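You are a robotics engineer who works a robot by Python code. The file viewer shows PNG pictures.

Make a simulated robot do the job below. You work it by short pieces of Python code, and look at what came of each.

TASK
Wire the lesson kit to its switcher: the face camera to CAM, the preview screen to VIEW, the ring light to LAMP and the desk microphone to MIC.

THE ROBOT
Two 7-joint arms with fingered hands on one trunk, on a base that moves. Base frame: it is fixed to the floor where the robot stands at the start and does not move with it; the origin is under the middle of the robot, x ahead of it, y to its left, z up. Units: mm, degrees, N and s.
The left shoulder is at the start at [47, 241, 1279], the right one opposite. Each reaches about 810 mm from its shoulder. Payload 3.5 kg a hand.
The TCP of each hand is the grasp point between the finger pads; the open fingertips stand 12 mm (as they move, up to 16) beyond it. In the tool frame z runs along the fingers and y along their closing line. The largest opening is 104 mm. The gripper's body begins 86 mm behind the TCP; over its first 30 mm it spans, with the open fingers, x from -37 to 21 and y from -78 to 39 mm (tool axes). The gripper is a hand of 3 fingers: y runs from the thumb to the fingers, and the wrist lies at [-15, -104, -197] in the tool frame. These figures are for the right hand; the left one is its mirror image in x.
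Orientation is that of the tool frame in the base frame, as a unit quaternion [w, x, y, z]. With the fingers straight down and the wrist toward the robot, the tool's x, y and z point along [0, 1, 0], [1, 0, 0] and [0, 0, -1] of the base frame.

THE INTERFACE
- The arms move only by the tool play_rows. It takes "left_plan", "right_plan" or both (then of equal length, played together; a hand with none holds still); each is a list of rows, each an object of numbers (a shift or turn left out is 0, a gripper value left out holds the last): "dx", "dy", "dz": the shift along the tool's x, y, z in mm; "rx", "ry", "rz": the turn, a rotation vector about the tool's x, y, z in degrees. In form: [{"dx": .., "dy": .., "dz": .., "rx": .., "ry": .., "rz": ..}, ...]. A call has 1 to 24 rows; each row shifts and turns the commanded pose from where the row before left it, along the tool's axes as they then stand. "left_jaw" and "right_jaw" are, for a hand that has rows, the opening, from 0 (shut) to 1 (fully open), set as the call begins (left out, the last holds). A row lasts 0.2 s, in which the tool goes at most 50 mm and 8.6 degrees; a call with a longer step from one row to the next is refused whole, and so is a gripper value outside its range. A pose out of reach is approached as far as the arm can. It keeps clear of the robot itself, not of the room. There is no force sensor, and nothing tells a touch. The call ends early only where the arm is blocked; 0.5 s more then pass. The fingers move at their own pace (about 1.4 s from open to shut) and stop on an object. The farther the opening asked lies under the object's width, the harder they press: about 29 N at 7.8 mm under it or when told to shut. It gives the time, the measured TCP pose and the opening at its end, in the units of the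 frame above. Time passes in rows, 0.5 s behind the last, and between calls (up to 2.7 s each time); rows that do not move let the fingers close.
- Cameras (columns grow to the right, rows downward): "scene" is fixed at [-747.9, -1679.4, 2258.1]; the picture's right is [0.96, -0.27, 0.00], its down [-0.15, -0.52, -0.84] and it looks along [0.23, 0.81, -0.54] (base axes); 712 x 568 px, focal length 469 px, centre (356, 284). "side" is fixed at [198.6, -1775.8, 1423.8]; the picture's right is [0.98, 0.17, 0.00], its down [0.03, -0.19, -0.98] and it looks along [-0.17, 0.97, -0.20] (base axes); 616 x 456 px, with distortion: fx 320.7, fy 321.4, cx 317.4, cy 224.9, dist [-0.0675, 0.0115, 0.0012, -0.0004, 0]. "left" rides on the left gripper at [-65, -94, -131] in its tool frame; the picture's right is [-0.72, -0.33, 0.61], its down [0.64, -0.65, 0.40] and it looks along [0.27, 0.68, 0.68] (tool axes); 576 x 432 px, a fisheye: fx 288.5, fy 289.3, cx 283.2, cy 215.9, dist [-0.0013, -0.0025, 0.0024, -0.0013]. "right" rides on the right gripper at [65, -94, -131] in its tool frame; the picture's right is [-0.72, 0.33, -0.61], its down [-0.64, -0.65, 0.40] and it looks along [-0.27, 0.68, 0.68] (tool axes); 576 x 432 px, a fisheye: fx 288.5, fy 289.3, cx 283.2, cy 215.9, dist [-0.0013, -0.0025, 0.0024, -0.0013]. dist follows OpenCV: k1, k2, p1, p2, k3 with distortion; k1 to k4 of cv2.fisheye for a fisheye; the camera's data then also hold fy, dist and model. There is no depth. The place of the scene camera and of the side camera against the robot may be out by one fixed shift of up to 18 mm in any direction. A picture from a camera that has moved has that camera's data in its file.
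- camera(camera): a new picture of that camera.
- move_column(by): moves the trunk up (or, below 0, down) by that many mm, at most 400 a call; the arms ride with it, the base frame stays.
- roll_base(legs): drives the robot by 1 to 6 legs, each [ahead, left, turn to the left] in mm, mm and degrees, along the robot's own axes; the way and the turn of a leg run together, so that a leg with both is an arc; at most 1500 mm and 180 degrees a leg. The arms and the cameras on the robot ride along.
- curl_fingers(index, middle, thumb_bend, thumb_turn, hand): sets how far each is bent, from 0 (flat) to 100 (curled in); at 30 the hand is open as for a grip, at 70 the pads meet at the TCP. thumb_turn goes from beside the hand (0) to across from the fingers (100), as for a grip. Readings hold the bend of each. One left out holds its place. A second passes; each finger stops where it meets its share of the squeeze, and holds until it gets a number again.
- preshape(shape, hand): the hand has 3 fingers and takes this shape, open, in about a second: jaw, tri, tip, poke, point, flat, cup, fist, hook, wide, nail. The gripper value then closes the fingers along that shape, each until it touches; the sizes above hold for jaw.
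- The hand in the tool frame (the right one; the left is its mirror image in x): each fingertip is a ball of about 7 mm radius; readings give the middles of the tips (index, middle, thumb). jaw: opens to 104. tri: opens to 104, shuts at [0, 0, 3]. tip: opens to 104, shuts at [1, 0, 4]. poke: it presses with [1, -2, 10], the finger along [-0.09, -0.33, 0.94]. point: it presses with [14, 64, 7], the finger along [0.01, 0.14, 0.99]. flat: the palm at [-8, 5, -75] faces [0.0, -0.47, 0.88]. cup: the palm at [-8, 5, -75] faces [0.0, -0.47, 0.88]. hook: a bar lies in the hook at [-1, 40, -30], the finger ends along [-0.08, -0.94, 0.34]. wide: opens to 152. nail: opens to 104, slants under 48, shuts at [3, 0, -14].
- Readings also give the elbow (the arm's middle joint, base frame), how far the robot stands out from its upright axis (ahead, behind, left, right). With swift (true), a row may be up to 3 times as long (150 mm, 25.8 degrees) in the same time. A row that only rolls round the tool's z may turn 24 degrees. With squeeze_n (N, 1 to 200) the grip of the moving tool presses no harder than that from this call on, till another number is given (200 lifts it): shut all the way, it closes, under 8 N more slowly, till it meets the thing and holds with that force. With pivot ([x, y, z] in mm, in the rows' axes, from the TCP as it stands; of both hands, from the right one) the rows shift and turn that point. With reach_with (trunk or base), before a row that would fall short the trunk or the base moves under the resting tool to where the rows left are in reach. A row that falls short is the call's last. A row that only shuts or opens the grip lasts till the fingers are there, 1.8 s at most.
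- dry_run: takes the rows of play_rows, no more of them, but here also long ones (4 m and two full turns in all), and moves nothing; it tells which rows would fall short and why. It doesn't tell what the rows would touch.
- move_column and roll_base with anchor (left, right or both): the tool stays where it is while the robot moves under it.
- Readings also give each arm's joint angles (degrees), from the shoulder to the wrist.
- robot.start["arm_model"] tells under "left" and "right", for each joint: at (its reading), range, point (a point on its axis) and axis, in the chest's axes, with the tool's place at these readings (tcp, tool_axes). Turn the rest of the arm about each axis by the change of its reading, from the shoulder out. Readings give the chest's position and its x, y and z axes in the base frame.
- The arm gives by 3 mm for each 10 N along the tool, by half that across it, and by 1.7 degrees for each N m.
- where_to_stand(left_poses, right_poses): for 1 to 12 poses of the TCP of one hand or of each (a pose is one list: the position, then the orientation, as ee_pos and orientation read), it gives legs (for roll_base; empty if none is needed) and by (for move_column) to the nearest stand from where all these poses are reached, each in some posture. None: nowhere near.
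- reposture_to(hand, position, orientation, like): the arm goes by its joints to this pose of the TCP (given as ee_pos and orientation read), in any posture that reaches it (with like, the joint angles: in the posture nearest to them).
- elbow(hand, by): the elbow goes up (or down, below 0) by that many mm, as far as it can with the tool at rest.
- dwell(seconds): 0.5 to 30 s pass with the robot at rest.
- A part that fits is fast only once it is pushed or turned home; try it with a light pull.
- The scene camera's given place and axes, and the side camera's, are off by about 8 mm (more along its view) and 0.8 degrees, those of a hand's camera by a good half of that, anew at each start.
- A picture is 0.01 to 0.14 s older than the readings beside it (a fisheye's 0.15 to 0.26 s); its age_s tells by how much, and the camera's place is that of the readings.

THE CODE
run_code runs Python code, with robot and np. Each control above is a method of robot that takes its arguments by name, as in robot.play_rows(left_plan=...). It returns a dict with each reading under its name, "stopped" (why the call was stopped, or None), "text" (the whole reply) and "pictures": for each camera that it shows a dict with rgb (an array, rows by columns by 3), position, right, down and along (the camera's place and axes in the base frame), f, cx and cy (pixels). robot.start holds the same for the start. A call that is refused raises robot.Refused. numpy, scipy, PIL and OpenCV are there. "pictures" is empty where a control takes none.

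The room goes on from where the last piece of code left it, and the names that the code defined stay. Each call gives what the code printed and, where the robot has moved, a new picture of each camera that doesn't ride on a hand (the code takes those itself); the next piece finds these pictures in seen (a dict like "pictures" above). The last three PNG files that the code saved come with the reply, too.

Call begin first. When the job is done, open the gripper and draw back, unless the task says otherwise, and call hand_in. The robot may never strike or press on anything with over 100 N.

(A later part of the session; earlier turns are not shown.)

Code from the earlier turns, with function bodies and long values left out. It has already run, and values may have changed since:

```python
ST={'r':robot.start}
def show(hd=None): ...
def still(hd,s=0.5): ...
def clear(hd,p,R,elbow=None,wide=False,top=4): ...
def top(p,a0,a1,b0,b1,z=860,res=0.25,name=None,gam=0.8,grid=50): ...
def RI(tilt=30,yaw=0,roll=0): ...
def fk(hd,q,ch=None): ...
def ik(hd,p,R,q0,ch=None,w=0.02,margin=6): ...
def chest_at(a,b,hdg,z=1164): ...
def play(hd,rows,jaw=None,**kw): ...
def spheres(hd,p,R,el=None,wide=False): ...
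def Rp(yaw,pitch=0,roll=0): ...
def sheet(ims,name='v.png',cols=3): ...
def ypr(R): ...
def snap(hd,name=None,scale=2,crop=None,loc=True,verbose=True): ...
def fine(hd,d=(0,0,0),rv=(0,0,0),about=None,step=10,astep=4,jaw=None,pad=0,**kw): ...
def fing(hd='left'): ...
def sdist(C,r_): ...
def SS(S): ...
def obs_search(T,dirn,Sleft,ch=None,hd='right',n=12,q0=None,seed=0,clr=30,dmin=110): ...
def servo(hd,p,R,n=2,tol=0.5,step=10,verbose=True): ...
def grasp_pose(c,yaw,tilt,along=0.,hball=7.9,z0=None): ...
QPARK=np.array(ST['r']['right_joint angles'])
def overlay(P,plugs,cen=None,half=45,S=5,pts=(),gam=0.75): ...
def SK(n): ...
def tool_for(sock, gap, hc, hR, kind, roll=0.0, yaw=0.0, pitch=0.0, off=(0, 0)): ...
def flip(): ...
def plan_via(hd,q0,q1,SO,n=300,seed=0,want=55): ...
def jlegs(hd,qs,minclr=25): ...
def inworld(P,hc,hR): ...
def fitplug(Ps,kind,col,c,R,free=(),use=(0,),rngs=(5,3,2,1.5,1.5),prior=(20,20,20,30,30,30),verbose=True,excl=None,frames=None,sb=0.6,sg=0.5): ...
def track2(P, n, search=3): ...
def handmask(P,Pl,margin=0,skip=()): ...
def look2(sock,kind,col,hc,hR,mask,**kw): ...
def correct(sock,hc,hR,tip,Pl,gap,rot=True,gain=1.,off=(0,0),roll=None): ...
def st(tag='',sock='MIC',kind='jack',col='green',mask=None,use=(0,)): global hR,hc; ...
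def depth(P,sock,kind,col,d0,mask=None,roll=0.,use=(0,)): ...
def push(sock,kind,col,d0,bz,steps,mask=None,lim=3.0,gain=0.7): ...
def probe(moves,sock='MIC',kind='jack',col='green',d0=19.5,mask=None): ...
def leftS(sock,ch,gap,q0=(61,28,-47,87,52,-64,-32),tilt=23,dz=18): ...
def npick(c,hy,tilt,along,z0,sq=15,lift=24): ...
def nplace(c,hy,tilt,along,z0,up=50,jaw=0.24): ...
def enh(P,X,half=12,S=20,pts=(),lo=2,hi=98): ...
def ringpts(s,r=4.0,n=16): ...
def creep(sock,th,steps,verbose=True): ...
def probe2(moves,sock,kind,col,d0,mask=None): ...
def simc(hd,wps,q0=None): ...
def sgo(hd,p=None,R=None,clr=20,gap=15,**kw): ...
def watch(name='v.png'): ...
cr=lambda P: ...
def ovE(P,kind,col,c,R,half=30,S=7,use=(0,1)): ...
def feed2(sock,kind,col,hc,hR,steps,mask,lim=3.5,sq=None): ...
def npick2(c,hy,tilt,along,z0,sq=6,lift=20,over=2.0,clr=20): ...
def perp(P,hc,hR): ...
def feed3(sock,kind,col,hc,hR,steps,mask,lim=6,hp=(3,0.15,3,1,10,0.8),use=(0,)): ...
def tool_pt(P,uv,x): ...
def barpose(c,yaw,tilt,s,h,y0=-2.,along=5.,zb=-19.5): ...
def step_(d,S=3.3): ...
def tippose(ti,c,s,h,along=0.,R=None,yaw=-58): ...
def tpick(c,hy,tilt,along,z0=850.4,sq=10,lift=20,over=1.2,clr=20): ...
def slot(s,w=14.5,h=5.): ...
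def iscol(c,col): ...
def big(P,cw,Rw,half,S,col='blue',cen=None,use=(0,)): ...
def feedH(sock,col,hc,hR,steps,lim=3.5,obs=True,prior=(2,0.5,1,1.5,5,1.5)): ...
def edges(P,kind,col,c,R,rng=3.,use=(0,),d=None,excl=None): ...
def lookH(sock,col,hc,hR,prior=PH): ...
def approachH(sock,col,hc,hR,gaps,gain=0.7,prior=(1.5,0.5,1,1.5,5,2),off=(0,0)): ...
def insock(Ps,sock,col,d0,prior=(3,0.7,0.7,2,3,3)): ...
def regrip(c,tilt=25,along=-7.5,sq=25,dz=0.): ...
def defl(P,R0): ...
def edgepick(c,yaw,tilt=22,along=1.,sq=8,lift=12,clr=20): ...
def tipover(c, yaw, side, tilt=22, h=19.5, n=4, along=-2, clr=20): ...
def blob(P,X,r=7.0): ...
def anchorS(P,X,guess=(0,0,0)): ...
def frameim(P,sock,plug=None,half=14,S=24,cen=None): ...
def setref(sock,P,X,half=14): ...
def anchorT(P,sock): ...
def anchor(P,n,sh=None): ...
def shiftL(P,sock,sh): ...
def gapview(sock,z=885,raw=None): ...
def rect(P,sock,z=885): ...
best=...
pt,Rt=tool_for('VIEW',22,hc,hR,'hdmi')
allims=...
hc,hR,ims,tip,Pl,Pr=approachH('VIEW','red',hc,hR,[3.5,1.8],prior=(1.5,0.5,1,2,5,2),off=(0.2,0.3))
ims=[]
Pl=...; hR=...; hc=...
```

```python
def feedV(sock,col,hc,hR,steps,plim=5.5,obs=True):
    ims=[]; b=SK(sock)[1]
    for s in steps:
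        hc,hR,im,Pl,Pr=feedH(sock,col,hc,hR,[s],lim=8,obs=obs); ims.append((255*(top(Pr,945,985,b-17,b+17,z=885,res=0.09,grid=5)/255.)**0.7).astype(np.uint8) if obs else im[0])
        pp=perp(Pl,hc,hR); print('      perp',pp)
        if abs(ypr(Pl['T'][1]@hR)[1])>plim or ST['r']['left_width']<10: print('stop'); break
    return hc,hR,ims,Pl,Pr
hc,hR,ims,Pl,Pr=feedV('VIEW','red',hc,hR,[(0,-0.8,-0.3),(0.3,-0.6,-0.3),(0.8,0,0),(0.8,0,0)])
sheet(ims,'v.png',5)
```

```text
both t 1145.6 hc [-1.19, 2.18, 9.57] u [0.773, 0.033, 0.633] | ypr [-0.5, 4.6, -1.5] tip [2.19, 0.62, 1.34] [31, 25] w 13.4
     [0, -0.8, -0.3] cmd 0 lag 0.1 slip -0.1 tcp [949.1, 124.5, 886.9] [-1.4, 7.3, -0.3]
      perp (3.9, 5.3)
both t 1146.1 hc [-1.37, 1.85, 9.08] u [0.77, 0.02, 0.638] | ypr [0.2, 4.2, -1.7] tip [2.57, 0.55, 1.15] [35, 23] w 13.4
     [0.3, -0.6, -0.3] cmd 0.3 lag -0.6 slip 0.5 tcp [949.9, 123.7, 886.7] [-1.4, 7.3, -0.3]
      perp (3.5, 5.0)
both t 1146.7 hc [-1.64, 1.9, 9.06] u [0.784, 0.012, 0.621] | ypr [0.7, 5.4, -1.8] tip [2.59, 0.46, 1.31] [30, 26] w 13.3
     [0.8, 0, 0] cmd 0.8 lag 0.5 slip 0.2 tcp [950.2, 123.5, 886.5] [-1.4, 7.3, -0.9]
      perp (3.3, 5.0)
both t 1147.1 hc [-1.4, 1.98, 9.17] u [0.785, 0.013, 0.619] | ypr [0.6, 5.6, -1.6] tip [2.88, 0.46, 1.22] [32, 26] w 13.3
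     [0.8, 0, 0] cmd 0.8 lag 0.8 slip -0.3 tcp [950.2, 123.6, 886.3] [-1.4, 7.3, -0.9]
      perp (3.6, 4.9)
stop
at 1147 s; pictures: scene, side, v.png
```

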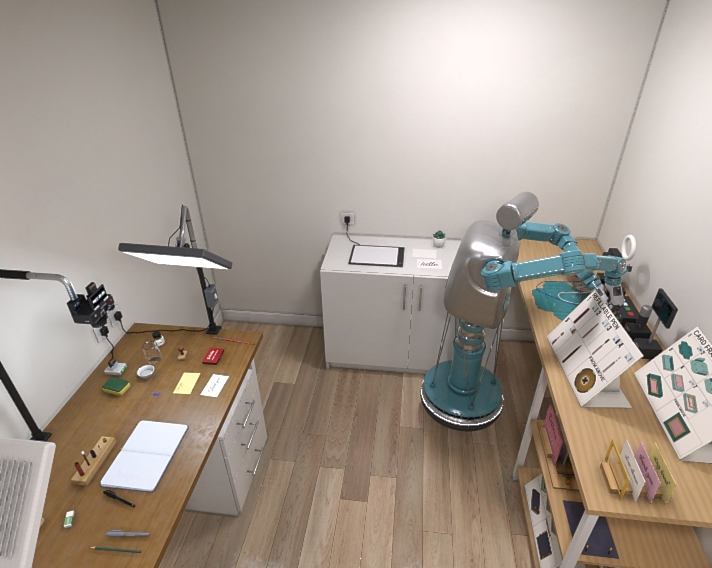

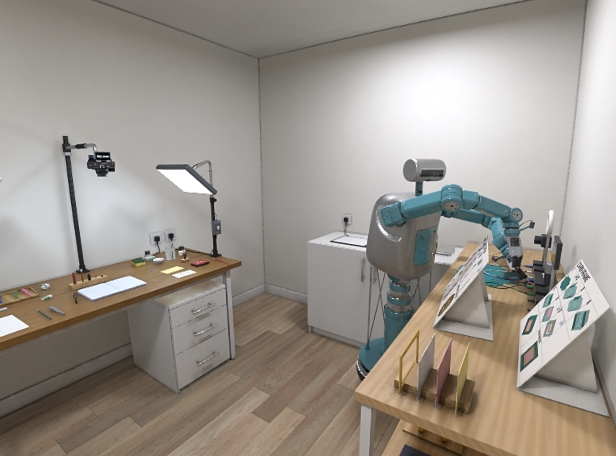

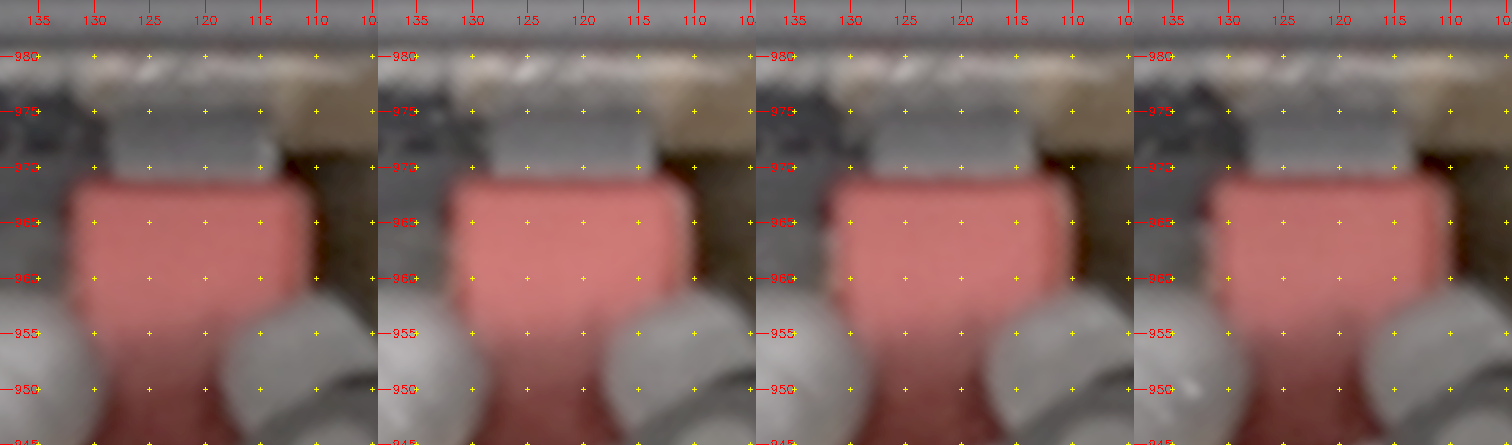

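```python
hc,hR,ims,Pl,Pr=feedV('VIEW','red',hc,hR,[(0.3,0.2,1.2),(0.5,0.2,1.2),(1,0.3,0.6),(1,0.4,0),(1,0.4,0)],plim=7.5)
sheet(ims,'v.png',5)
```

```text
both t 1147.6 hc [-1.67, 1.81, 9.08] u [0.78, 0.008, 0.626] | ypr [0.9, 5.0, -1.9] tip [3.09, 0.24, 1.27] [29, 24] w 13.3
     [0.3, 0.2, 1.2] cmd 0.3 lag -0.2 slip 0.3 tcp [950.7, 123.1, 886.7] [-1.4, 7.3, -0.9]
      perp (3.4, 5.0)
both t 1148.3 hc [-2.18, 1.68, 8.81] u [0.742, 0.012, 0.67] | ypr [0.7, 1.7, -2.1] tip [3.95, 0.18, 0.93] [32, 26] w 13.4
     [0.5, 0.2, 1.2] cmd 0.5 lag -0.8 slip 0.6 tcp [952.0, 123.1, 887.9] [-1.4, 7.3, -0.9]
      perp (3.1, 4.9)
both t 1148.8 hc [-2.16, 1.85, 9.08] u [0.742, 0.003, 0.671] | ypr [1.0, 1.6, -1.9] tip [3.96, 0.23, 1.21] [27, 26] w 13.4
     [1, 0.3, 0.6] cmd 1 lag 1.2 slip -0.2 tcp [951.8, 123.1, 888.3] [-1.4, 7.3, -0.9]
      perp (3.3, 5.1)
both t 1149.3 hc [-1.89, 1.76, 9.27] u [0.72, 0.01, 0.694] | ypr [0.5, -0.2, -2.2] tip [4.13, 0.63, 0.95] [31, 25] w 13.4
     [1, 0.4, 0] cmd 1 lag 1.2 slip -0.3 tcp [951.7, 123.6, 888.8] [-1.4, 7.3, -0.9]
      perp (3.8, 5.0)
both t 1149.8 hc [-2.16, 1.99, 9.35] u [0.698, 0.014, 0.716] | ypr [0.2, -2.0, -2.4] tip [4.3, 0.46, 0.62] [29, 24] w 13.4
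     [1, 0.4, 0] cmd 1 lag 0.7 slip 0.1 tcp [952.0, 123.9, 889.4] [-1.4, 7.3, -0.9]
      perp (3.8, 5.1)
at 1150 s; pictures: scene, side, v.png
```

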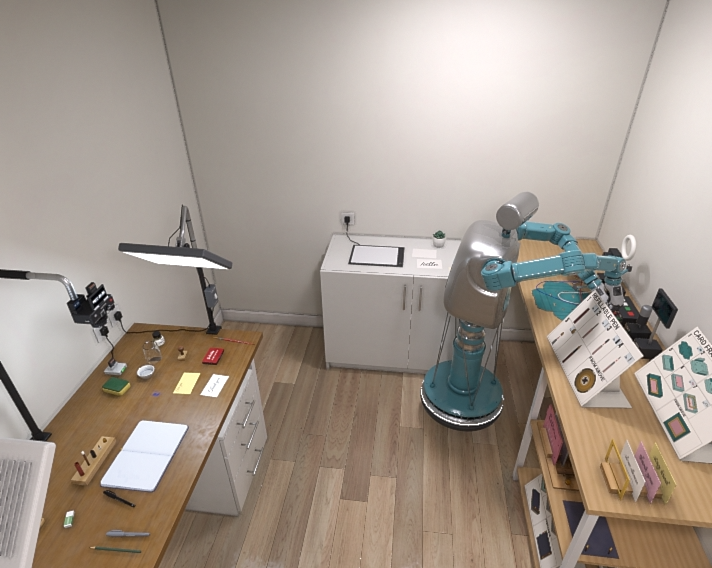

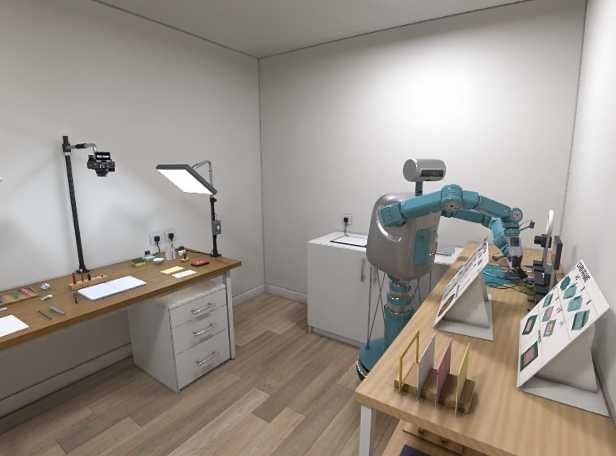

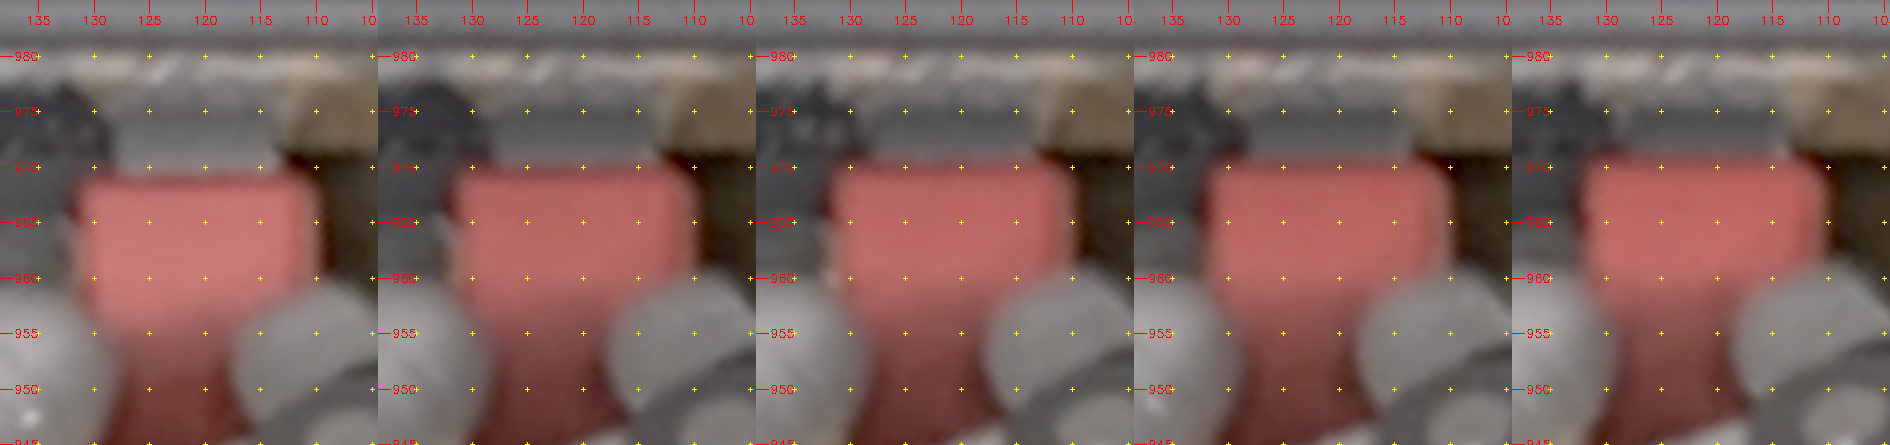

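```python
hc,hR,ims,Pl,Pr=feedV('VIEW','red',hc,hR,[(1.3,0.2,-0.8),(1.3,0.3,-0.5),(1.3,0.3,-0.3),(1.3,0.3,-0.3),(1.3,0.3,-0.2)],plim=6)
sheet(ims,'v.png',5)
```

```text
both t 1150.7 hc [-2.13, 2.09, 9.17] u [0.708, 0.013, 0.706] | ypr [0.2, -1.1, -2.7] tip [5.02, 0.4, 0.54] [39, 24] w 13.4
     [1.3, 0.2, -0.8] cmd 1.3 lag 0.5 slip 0.1 tcp [952.8, 123.9, 888.9] [-1.4, 7.3, -0.9]
      perp (3.6, 5.0)
both t 1151.2 hc [-2.59, 1.84, 8.69] u [0.713, 0.015, 0.701] | ypr [0.1, -0.8, -2.5] tip [5.28, 0.29, 0.8] [31, 26] w 13.4
     [1.3, 0.3, -0.5] cmd 1.3 lag 0.4 slip 0.7 tcp [953.7, 123.6, 888.9] [-1.4, 7.3, -0.9]
      perp (2.9, 5.0)
both t 1151.7 hc [-2.38, 1.75, 8.59] u [0.73, 0.008, 0.684] | ypr [0.6, 0.6, -1.9] tip [5.76, 0.57, 1.05] [36, 22] w 13.4
     [1.3, 0.3, -0.3] cmd 1.3 lag 0.9 slip -0.1 tcp [954.1, 123.6, 888.4] [-1.4, 7.3, -0.9]
      perp (2.9, 4.9)
both t 1152.2 hc [-2.95, 1.37, 7.6] u [0.735, 0.02, 0.678] | ypr [-0.2, 1.0, -1.5] tip [6.77, 0.44, 0.67] [29, 25] w 13.4
     [1.3, 0.3, -0.3] cmd 1.3 lag -0.8 slip 1.1 tcp [956.3, 123.4, 887.6] [-1.4, 7.3, -0.9]
      perp (1.8, 4.5)
both t 1152.7 hc [-2.56, 2.16, 8.19] u [0.74, 0.026, 0.672] | ypr [-0.5, 1.4, 0.0] tip [7.61, 0.62, 1.55] [32, 19] w 13.4
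     [1.3, 0.3, -0.2] cmd 1.3 lag 1.2 slip -0.7 tcp [956.4, 124.5, 888.4] [-1.4, 7.3, -0.9]
      perp (2.4, 4.7)
at 1153 s; pictures: scene, side, v.png
```

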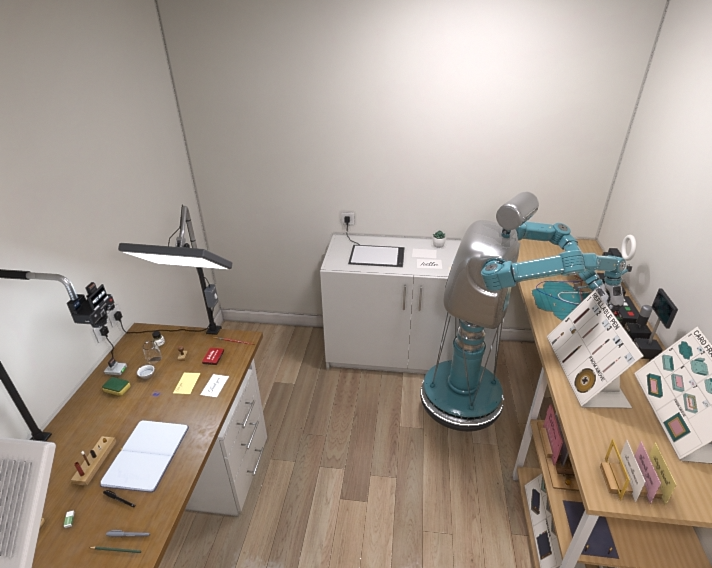

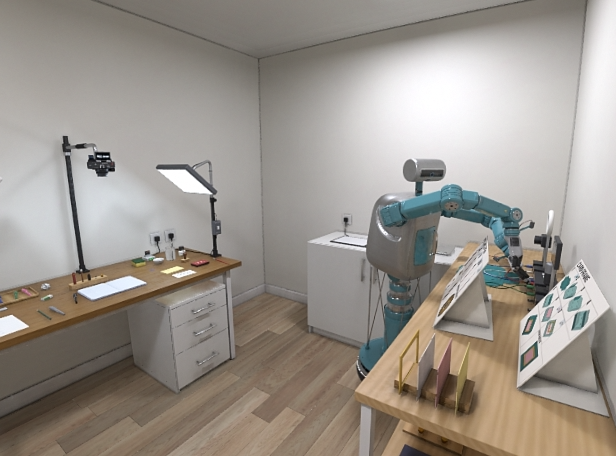

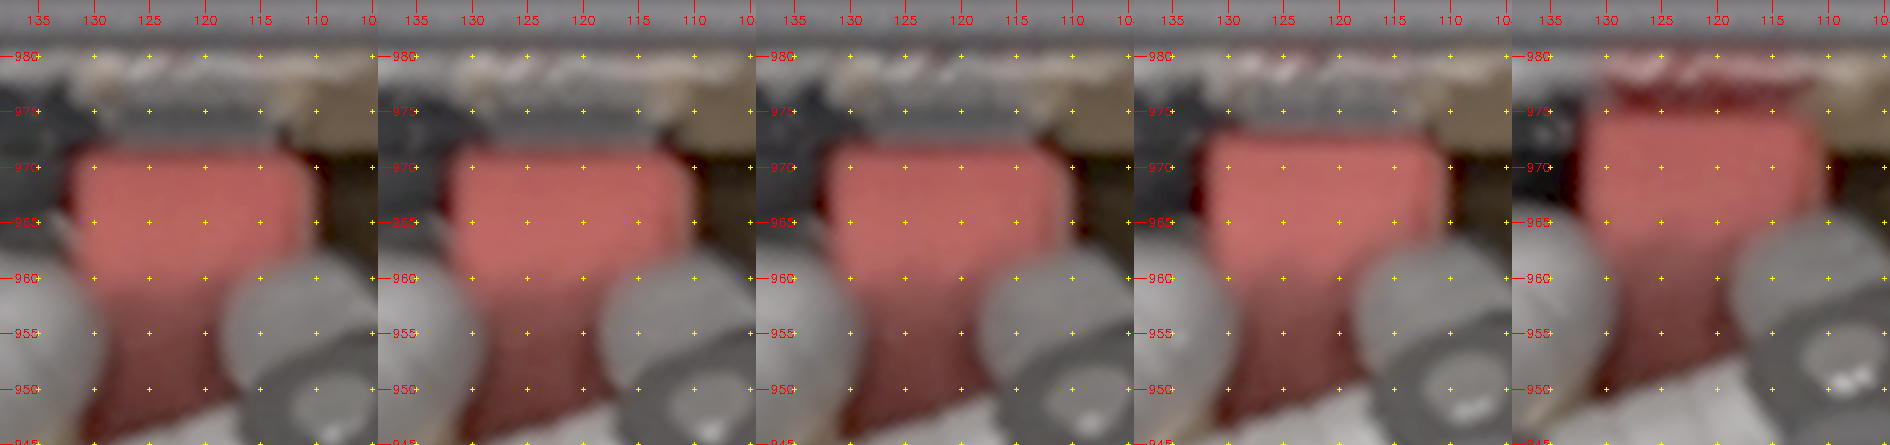

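```python
ims=[]
for s in [(1.2,0.2,0),(1.2,0.2,0),(-8,-2.2,0.8),(-3.5,-0.7,0.4),(7.5,1.6,-0.8),(-4,-0.9,0.4)]:
    fine('left',s,step=2.5,pad=1); Pl=snap('left',verbose=False); print(s,Pl['T'][0].round(1),ST['r']['left_width']); ims.append(gapview('VIEW'))
play('left',[{}],jaw=0.245); still('left'); fing(); fine('left',[-8,0,14],step=5); fine('left',[-25,5,22],step=10,pad=1)
Pr=snap('right',verbose=False); anchor(Pr,'VIEW',np.zeros(2))
sheet([ims[1],ims[3],ims[5]],'v.png',3); sheet([(255*(top(Pr,930,990,60,230,z=885,res=0.11,grid=10)/255.)**0.7).astype(np.uint8)],'w.png',1)
```

```text
(1.2, 0.2, 0) [957.9 124.2 887.8] 13.4
(1.2, 0.2, 0) [958.  124.1 887.7] 13.4
(-8, -2.2, 0.8) [957.4 124.3 887.1] 13.2
(-3.5, -0.7, 0.4) [956.5 124.5 887.4] 13.3
(7.5, 1.6, -0.8) [957.4 123.7 887. ] 13.4
(-4, -0.9, 0.4) [956.8 123.9 887.7] 13.3
tip [59.0, 93.0, 60.0, 100.0] [[0.3, 21.6, 4.4], [9.0, -4.0, -47.8], [0.7, -19.8, 2.5]] 26.5
at 1162 s; pictures: scene, side, v.png, w.png
```

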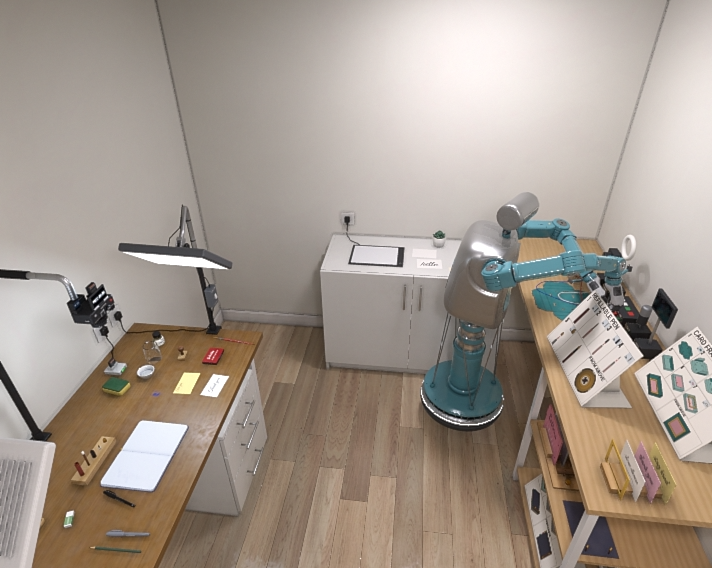

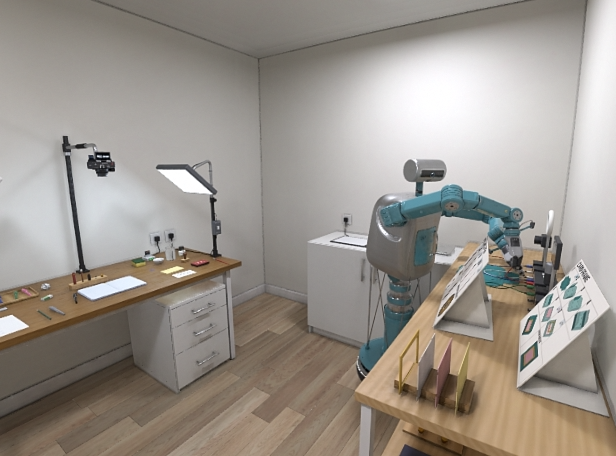

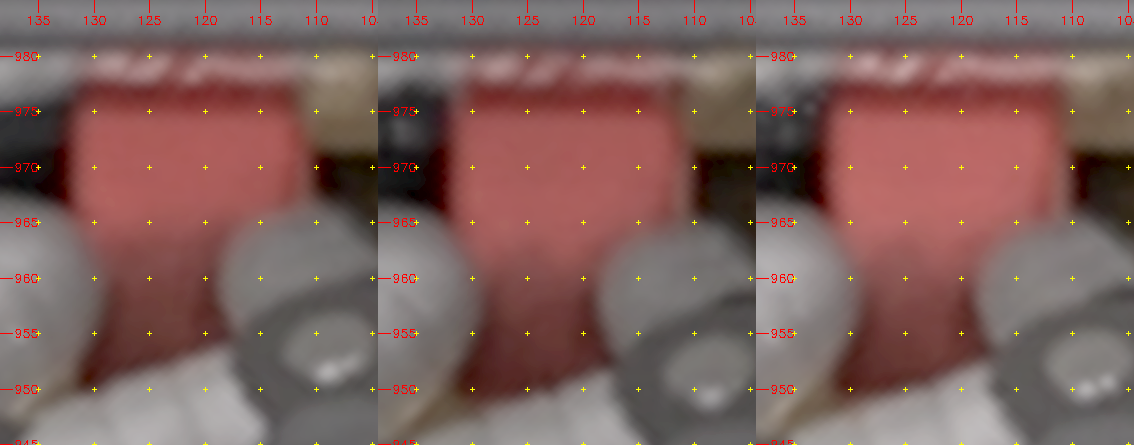

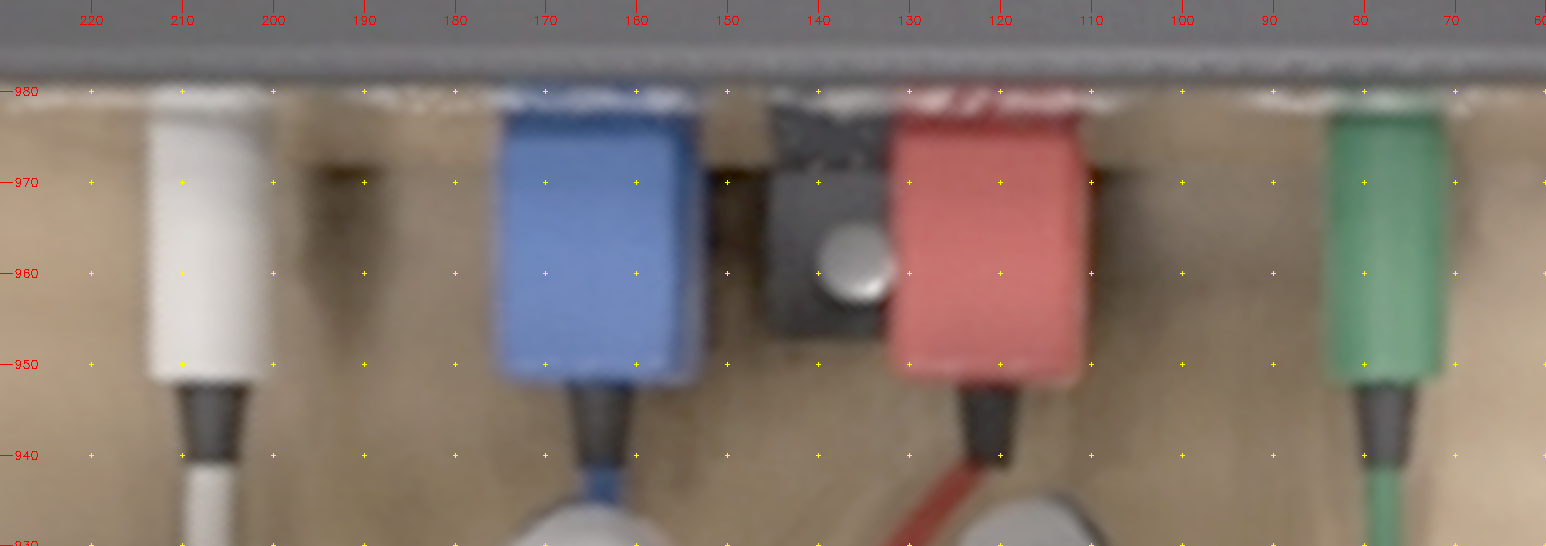

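```python
sgo('left',[870,170,965],RI(30,0),step=30); sgo('left',[790,430,985],RI(20,-10),step=40); still('left')
P1=snap('left','l.png',2)
sheet([top(P1,560,1000,100,800,z=855,res=0.5,grid=50)],'v.png',1); show()
```

```text
loc 1060 ['wOUT', 'slot4', 'slot5', 'slot6', 'slot7'] d [-0.09, -0.1, 0.52, -0.04, 0.01, 0.0] res 0.1
left B [787.4 429.9 985.7] x [0.927, -0.159, 0.339] y [-0.169, -0.986, -0.001] z [0.334, -0.056, -0.941] w 26.3 J [107.2, 97.7, -94.1, 123.4, 117.3, -60.9, -72.8] elbow [ 521.8  697.8 1158.7]
right B [895.4  27.5 976.1] x [0.982, 0.158, 0.1] y [0.185, -0.896, -0.404] z [0.026, 0.416, -0.909] w 14.1 J [123.8, -1.6, -127.9, 64.1, 116.2, -72.3, 122.3] elbow [ 626.5 -102.2 1275. ]
t 1165.5 baseB [326.  185.9] hdg -13.7 chest [ 383.3  171.  1165. ] tilt 9.3 [-260.0, 494.0]
at 1165 s; pictures: scene, side, l.png, v.png
```

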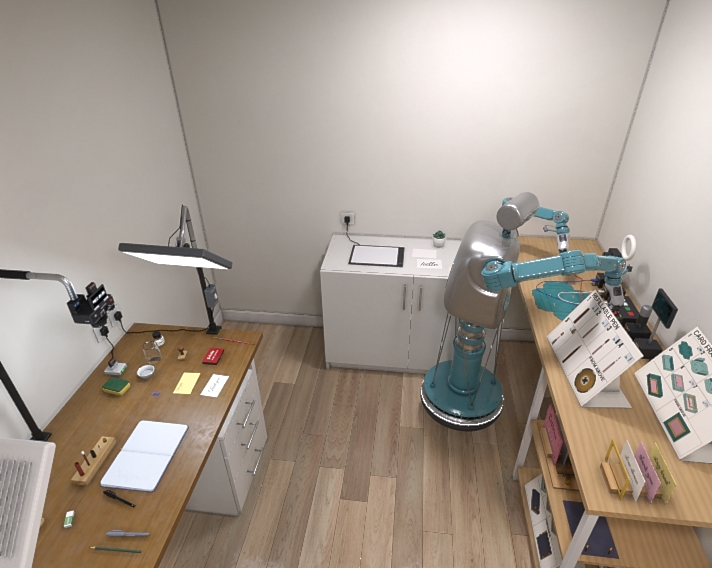

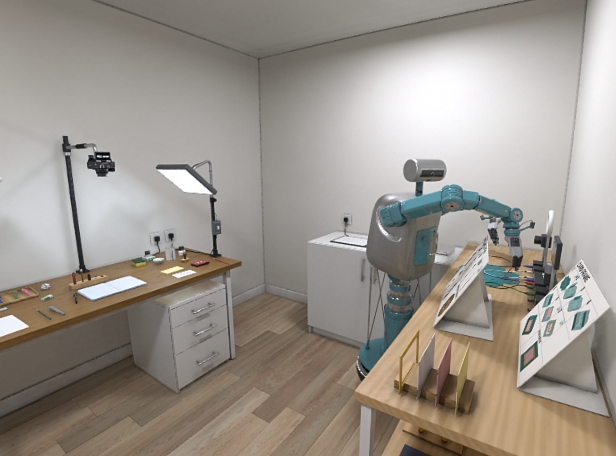

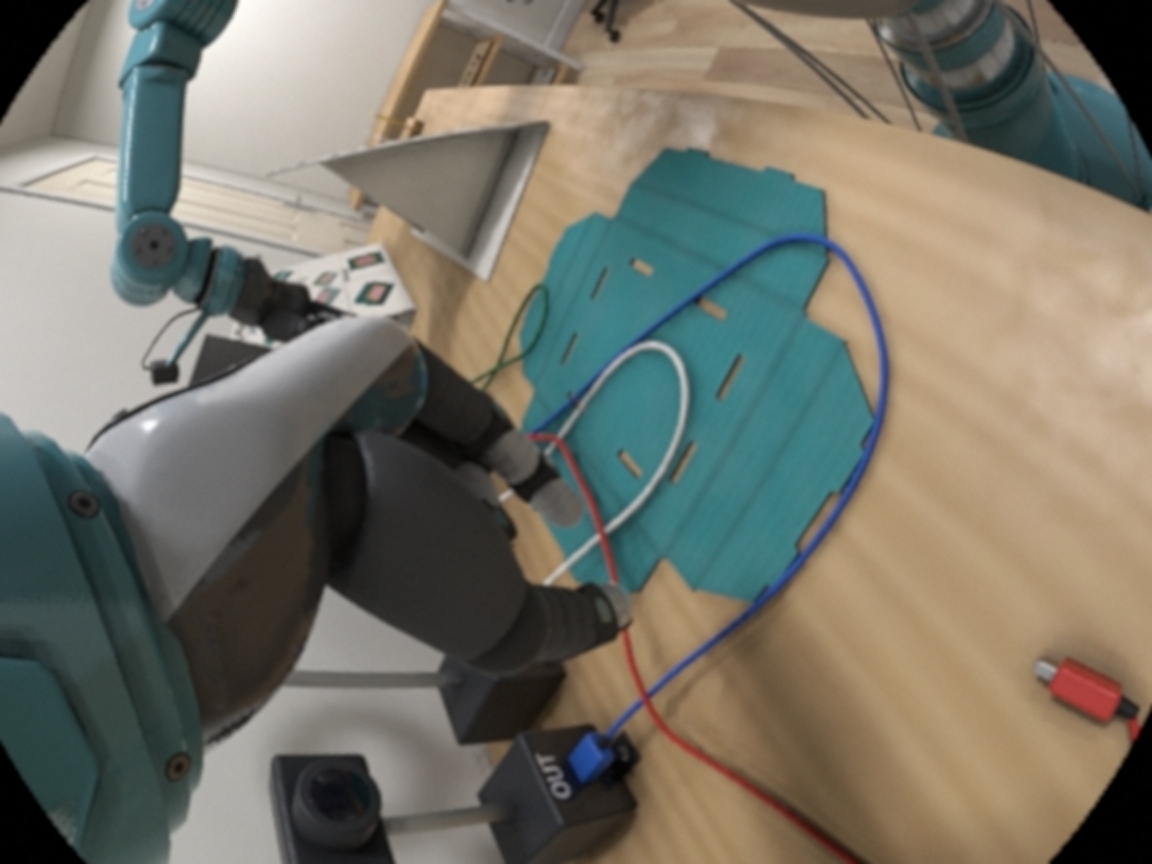

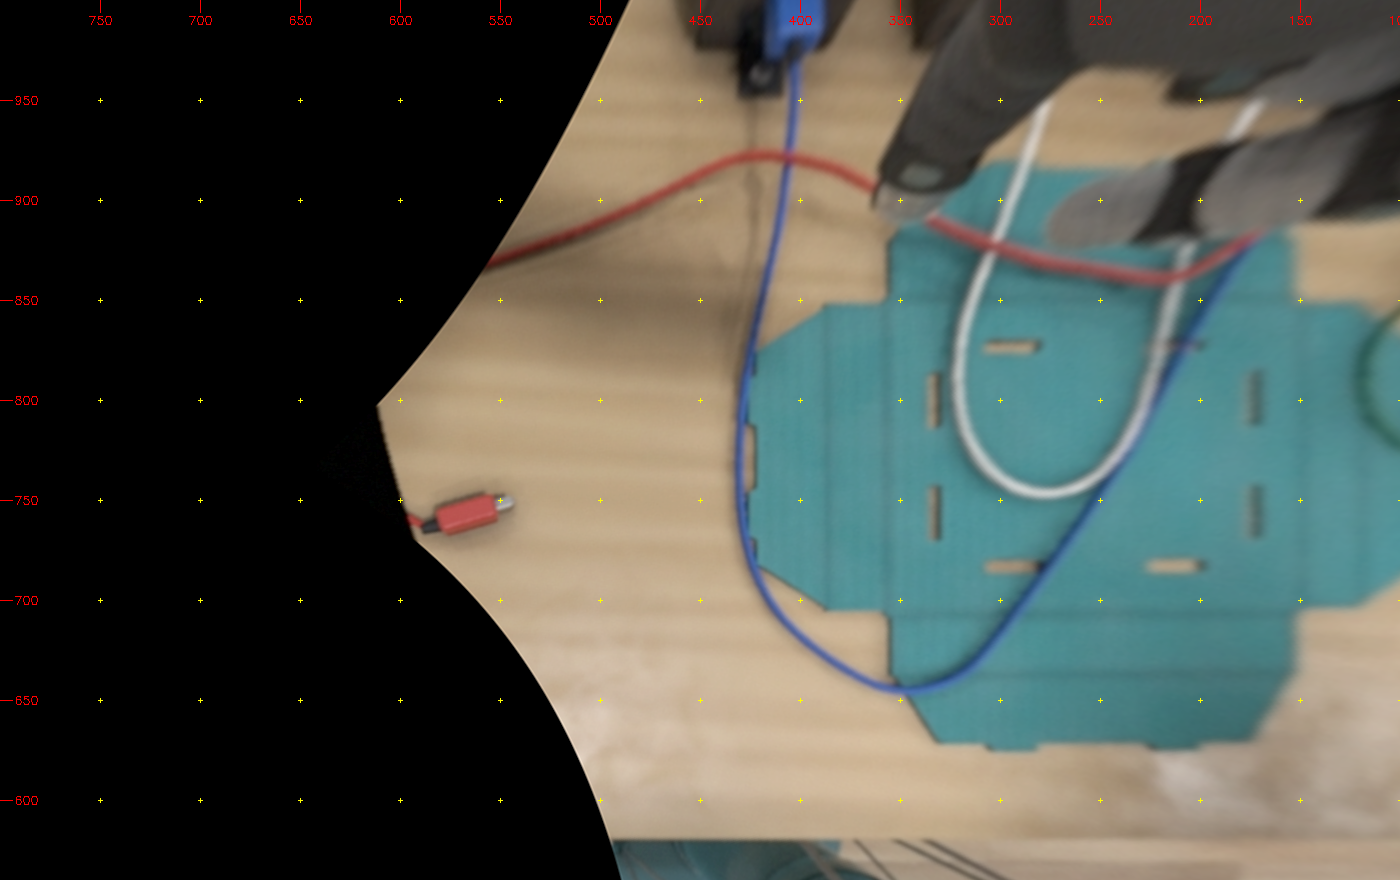

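```python
def tryp(p,R,ch,seeds):
    out=[]
    for q0 in seeds:
        q,e=ik('left',p,R,np.array(q0,float),ch); el=fk('left',q,ch)[2][3]; cl=[c for c in clear('left',p,R,el,top=5) if not (c[0] in('table','scrbox') and c[1][1] in (10,11))]
        out.append((round(e,1),cl[0],q.round().tolist(),el.round().tolist()))
    return sorted(out,key=lambda o:(o[0]>1,-o[1][1][0]))[0]
seeds=[[90,32,-93,86,74,-38,-25],[70,10,-70,60,60,-50,-20],[60,20,-47,60,52,-64,-32],[100,0,-110,50,90,-40,-40]]
for tl in (15,22,30):
    p=SK('VIDEO')+[-18,0,3]; print('here',tl,tryp(p,RI(tl,0),None,seeds))
```

```text
here 15 (40.9, ('mic', (25, 3)), [89.0, -17.0, -90.0, 23.0, 97.0, -37.0, -47.0], [700.0, 221.0, 1110.0])
here 22 (31.1, ('board1_3', (28, 0)), [88.0, -17.0, -90.0, 26.0, 88.0, -34.0, -43.0], [699.0, 222.0, 1107.0])
here 30 (21.0, ('board1_3', (16, 0)), [87.0, -17.0, -90.0, 29.0, 75.0, -32.0, -36.0], [698.0, 222.0, 1101.0])
at 1165 s; pictures: none, as the robot has not moved
```

```python
for base in ((326,186,-25),(326,150,-20),(330,130,-25),(326,120,-14),(326,90,-14),(335,120,-25)):
    ch=chest_at(*base); print('base',base)
    for tl in (15,22,28):
        print('   ins',tl,tryp(SK('VIDEO')+[-18,0,3],RI(tl,0),ch,seeds[:3]))
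    print('   pick',tryp(np.array([905,-110,858.]),RI(22,0),ch,seeds[:3]))
    p,R,pts,_=fk('right',np.array(QPARK,float),ch); C,r_=SS(spheres('right',p,R,pts[3])); print('   park tcp',p.round(),'el',pts[3].round(),'clr',sdist(C,r_).min().round())
print(robot.start.get('robot stands out'),[k for k in ST['r'].keys()])
```

```text
base (326, 186, -25)
   ins 15 (2.9, ('mic', (25, 3)), [89.0, -13.0, -77.0, 12.0, 91.0, -47.0, -54.0], [717.0, 167.0, 1117.0])
   ins 22 (0.0, ('board1_3', (28, 0)), [89.0, -3.0, -87.0, 34.0, 82.0, -41.0, -35.0], [747.0, 206.0, 1108.0])
   ins 28 (0.0, ('board1_3', (18, 0)), [90.0, 0.0, -93.0, 44.0, 72.0, -37.0, -22.0], [756.0, 221.0, 1110.0])
   pick (0.0, ('board1_3', (15, 0)), [88.0, 8.0, -94.0, 63.0, 64.0, -41.0, -7.0], [773.0, 260.0, 1098.0])
   park tcp [ 695.   36. 1111.] el [ 433. -331. 1204.] clr 84.0
base (326, 150, -20)
   ins 15 (1.5, ('mic', (25, 3)), [89.0, -15.0, -76.0, 12.0, 92.0, -48.0, -57.0], [711.0, 157.0, 1116.0])
   ins 22 (0.0, ('board1_3', (28, 0)), [89.0, -4.0, -87.0, 37.0, 83.0, -41.0, -37.0], [740.0, 202.0, 1107.0])
   ins 28 (0.0, ('board1_3', (18, 0)), [90.0, -1.0, -93.0, 47.0, 73.0, -37.0, -25.0], [749.0, 217.0, 1108.0])
   pick (0.0, ('board1_3', (15, 0)), [88.0, 7.0, -94.0, 65.0, 66.0, -40.0, -11.0], [763.0, 257.0, 1098.0])
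   park tcp [ 706.   32. 1111.] el [ 478. -356. 1204.] clr 72.0
base (330, 130, -25)
   ins 15 (0.0, ('mic', (25, 3)), [89.0, 11.0, -87.0, 52.0, 86.0, -45.0, -31.0], [783.0, 215.0, 1108.0])
   ins 22 (0.0, ('board1_3', (28, 0)), [90.0, 13.0, -92.0, 60.0, 75.0, -41.0, -20.0], [788.0, 227.0, 1113.0])
   ins 28 (0.0, ('board1_3', (18, 0)), [90.0, 15.0, -93.0, 66.0, 63.0, -40.0, -11.0], [790.0, 235.0, 1110.0])
   pick (0.0, ('board1_3', (15, 0)), [86.0, 20.0, -92.0, 79.0, 58.0, -43.0, -2.0], [793.0, 265.0, 1094.0])
   park tcp [ 699.  -20. 1111.] el [ 437. -387. 1204.] clr 40.0
base (326, 120, -14)
   ins 15 (6.9, ('mic', (25, 3)), [90.0, -17.0, -86.0, 14.0, 103.0, -47.0, -59.0], [700.0, 156.0, 1116.0])
   ins 22 (0.1, ('board1_3', (28, 0)), [88.0, -11.0, -84.0, 30.0, 86.0, -43.0, -46.0], [717.0, 184.0, 1106.0])
   ins 28 (0.0, ('board1_3', (18, 0)), [89.0, -6.0, -91.0, 42.0, 77.0, -37.0, -33.0], [728.0, 206.0, 1106.0])
   pick (0.0, ('board1_3', (15, 0)), [88.0, 3.0, -94.0, 62.0, 70.0, -39.0, -17.0], [744.0, 250.0, 1097.0])
   park tcp [ 717.   43. 1111.] el [ 530. -367. 1204.] clr 69.0
base (326, 90, -14)
   ins 15 (0.1, ('mic', (25, 3)), [88.0, -7.0, -81.0, 31.0, 91.0, -49.0, -50.0], [727.0, 172.0, 1106.0])
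   ins 22 (0.0, ('board1_3', (28, 0)), [89.0, -1.0, -88.0, 46.0, 83.0, -42.0, -38.0], [739.0, 201.0, 1105.0])
   ins 28 (0.0, ('board1_3', (18, 0)), [90.0, 2.0, -93.0, 54.0, 74.0, -37.0, -27.0], [744.0, 215.0, 1108.0])
   pick (0.0, ('board1_3', (15, 0)), [88.0, 9.0, -94.0, 70.0, 68.0, -40.0, -14.0], [751.0, 253.0, 1097.0])
   park tcp [ 717.   13. 1111.] el [ 530. -397. 1204.] clr 49.0
base (335, 120, -25)
   ins 15 (0.0, ('mic', (25, 3)), [89.0, 14.0, -88.0, 57.0, 85.0, -45.0, -28.0], [793.0, 220.0, 1110.0])
   ins 22 (0.0, ('board1_3', (28, 0)), [90.0, 16.0, -93.0, 65.0, 73.0, -41.0, -17.0], [797.0, 231.0, 1113.0])
   ins 28 (0.0, ('board1_3', (18, 0)), [90.0, 17.0, -93.0, 70.0, 60.0, -41.0, -9.0], [798.0, 237.0, 1109.0])
   pick (0.0, ('board1_3', (15, 0)), [86.0, 23.0, -92.0, 83.0, 56.0, -44.0, -0.0], [800.0, 267.0, 1092.0])
   park tcp [ 704.  -30. 1111.] el [ 442. -397. 1204.] clr 31.0
None ['stopped', 'text', 't', 'left_ee_pos', 'left_orientation', 'left_width', 'left_shape', 'left_bend', 'left_fingertips', 'left_joint angles', 'left_elbow', 'right_ee_pos', 'right_orientation', 'right_width', 'right_shape', 'right_bend', 'right_fingertips', 'right_joint angles', 'right_elbow', 'trunk travel left (down, up)', 'robot x, y, heading', 'stands out', 'chest position', 'chest axes', 'pictures']
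at 1165 s; pictures: none, as the robot has not moved
```

```python
CH=chest_at(330,140,-25)
SLd,q_,e_=leftS('VIDEO',CH,42,q0=[90,13,-92,60,75,-41,-20],tilt=20,dz=12); print(q_.round(),e_)
o1=obs_search(SK('VIDEO')-[8,0,0],[-0.2,-0.35,0.9],SLd,ch=CH,n=14,clr=40)
o2=obs_search(SK('VIDEO')-[8,0,0],[-0.2,-0.35,0.9],SLd,ch=CH,n=8,clr=40,q0=[125,20,-110,70,100,-60,100],seed=1)
```

```text
[ 91.  13. -92.  64.  74. -43. -15.] 0.001624400095267697
272 q [100.  15. -77.  59.  51. -87.  73.] tcp [ 899. -285. 1022.] z [0.05, 0.08, -1.0] el [ 549. -282. 1169.] clr 37 gap 98 v [-76. -52. 277.] D 292 vis 34
287 q [ 99.  17. -76.  62.  49. -85.  72.] tcp [ 902. -287. 1028.] z [0.09, 0.05, -0.99] el [ 543. -291. 1166.] clr 38 gap 97 v [-85. -51. 279.] D 296 vis 33
402 q [ 86.  18. -49.  72.  34. -84.  31.] tcp [ 896. -302. 1050.] z [0.09, -0.12, -0.99] el [ 530. -300. 1110.] clr 37 gap 117 v [-145.  -64.  279.] D 321 vis 32
178 q [ 115.    4. -124.   42.  103.  -78.   76.] tcp [ 871. -266.  982.] z [-0.15, 0.24, -0.96] el [ 569. -231. 1226.] clr 38 gap 84 v [-55. -58. 247.] D 259 vis 34
185 q [ 114.    5. -118.   45.   95.  -79.   83.] tcp [ 877. -269.  987.] z [-0.08, 0.21, -0.97] el [ 566. -239. 1225.] clr 39 gap 85 v [-53. -57. 250.] D 262 vis 34
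202 q [ 113.    8. -113.   50.   84.  -77.   88.] tcp [ 892. -280.  997.] z [0.02, 0.13, -0.99] el [ 560. -252. 1223.] clr 39 gap 91 v [-53. -58. 258.] D 269 vis 34
at 1165 s; pictures: none, as the robot has not moved
```

```python
cR1=np.array([743,565,860.4]); p_,R_=grasp_pose(cR1,-68,28,along=0,hball=12)
play('left',[{}],jaw=0.24); print(simc('left',[(p_+[0,0,32],R_),(p_,R_)]))
sgo('left',p_+[10,-10,70],RI(25,-45),step=35); still('left'); P2=snap('left',verbose=False)
sgo('left',p_+[0,0,30],R_,step=25); still('left'); P3=snap('left',verbose=False); P2['ex']=None; P3['ex']=None
cR1,RR1,_=fitplug([P2,P3],'hdmi','red',cR1,Rp(-76,0,90),rngs=(8,5,3,2,1.5))
sheet([overlay(p,[('hdmi',cR1,RR1)],half=70,S=4,gam=0.6) for p in (P2,P3)],'v.png',2); show('left')
```

```text
(0.0036913393689474248, (141, 'plant', 'fore'), np.float64(365.9608160122606), array([  98.8,   91.8, -111.7,   86.8,  130.4,  -92.1, -166.1]))
hdmi red c [741.14, 566.59, 860.84] ypr [-74.1, -0.5, 91.3] n [54, 70] med px 0.12 sd [0.06, 0.23, 0.19, 0.9, 0.41, 0.79] {} bias [-0.3, -0.4]
left B [743.  566.6 895.5] x [0.333, -0.818, 0.469] y [-0.926, -0.377, 0.001] z [0.176, -0.435, -0.883] w 25.7 J [98.5, 93.9, -104.4, 89.0, 129.9, -97.1, -161.6] elbow [ 542.1  695.4 1150.9]
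t 1169.6 baseB [326.  185.9] hdg -13.7 chest [ 384.1  172.5 1161.1] tilt 9.6 [-255.0, 499.0]
at 1170 s; pictures: scene, side, v.png
```

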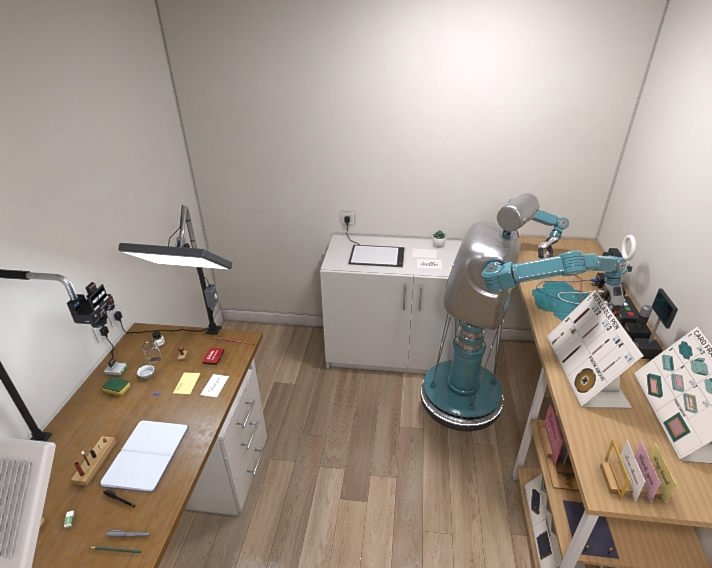

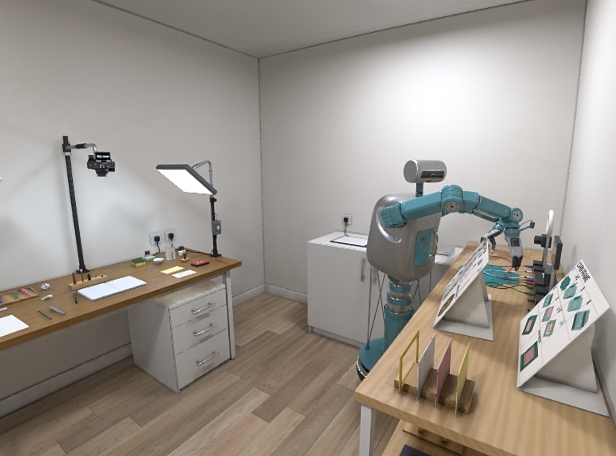

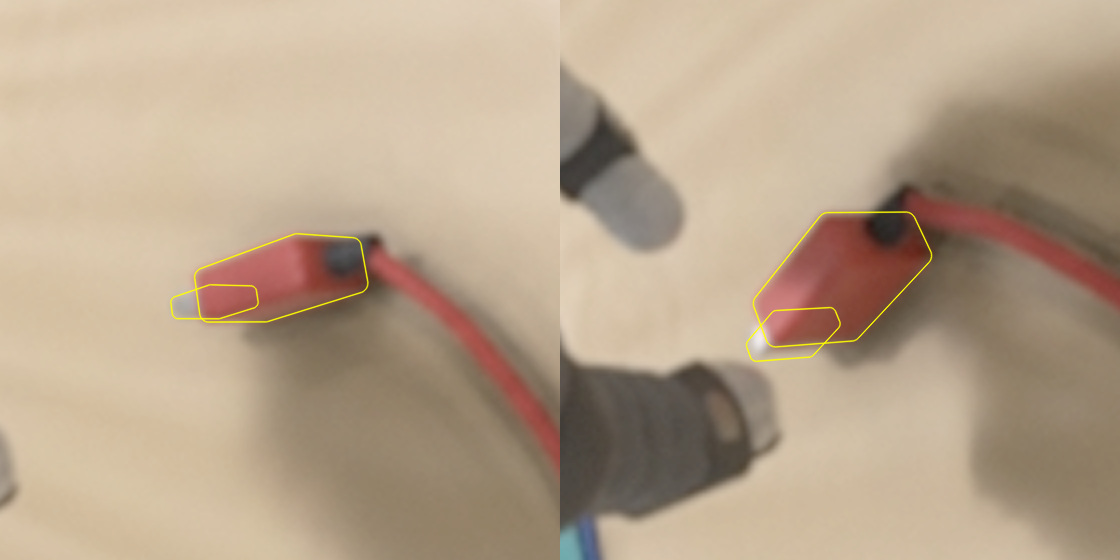

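```python
hc,hR=edgepick(cR1,-70,tilt=28,along=0,sq=8,lift=8)
Rt=RI(28,-66); pt=np.array([755,495,861.0])-Rt@hc
sgo('left',pt+[0,0,8],Rt,step=12,astep=4); P1=servo('left',pt,Rt,n=1,step=5,verbose=False); fing()
play('left',[{}],jaw=0.5); still('left'); fine('left',[0,0,25],step=12,pad=2); P2=snap('left','l.png',2); P2['ex']=None
cR1,RR1,_=fitplug([P2],'hdmi','red',[755,495,860.4],Rp(-70,0,90),prior=(20,20,0.2,30,2,30),rngs=(7,5,3,2,1.5))
sheet([overlay(P2,[('hdmi',cR1,RR1)],half=72,S=4)],'v.png',2); show('left')
```

```text
tip [68.0, 100.0, 64.0, 100.0] [[-2.6, 6.9, 3.4], [8.7, -1.7, -58.8], [0.3, -13.3, 2.2]] 7.2
tip [68.0, 100.0, 64.0, 100.0] [[-2.6, 6.9, 3.4], [8.7, -1.7, -58.8], [-1.5, -14.1, 1.7]] 7.2
 loc 1069 ['wMOUT'] d [-0.07, 0.05, -0.43, 0.1, -0.01, -0.01] res 0.09
hdmi red c [759.61, 496.25, 860.39] ypr [-67.5, -0.5, 89.6] n [72] med px 0.11 sd [0.09, 0.3, 0.2, 1.4, 0.57, 0.82] {} bias [-0.3]
left B [756.  496.7 890.4] x [0.361, -0.806, 0.469] y [-0.913, -0.407, 0.004] z [0.188, -0.43, -0.883] w 51.8 J [95.2, 89.9, -101.8, 97.8, 131.9, -87.0, -151.1] elbow [ 565.   682.4 1147.7]
t 1180.7 baseB [326.  185.9] hdg -13.7 chest [ 384.3  172.4 1161.1] tilt 9.6 [-255.0, 499.0]
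at 1181 s; pictures: scene, side, l.png, v.png
```

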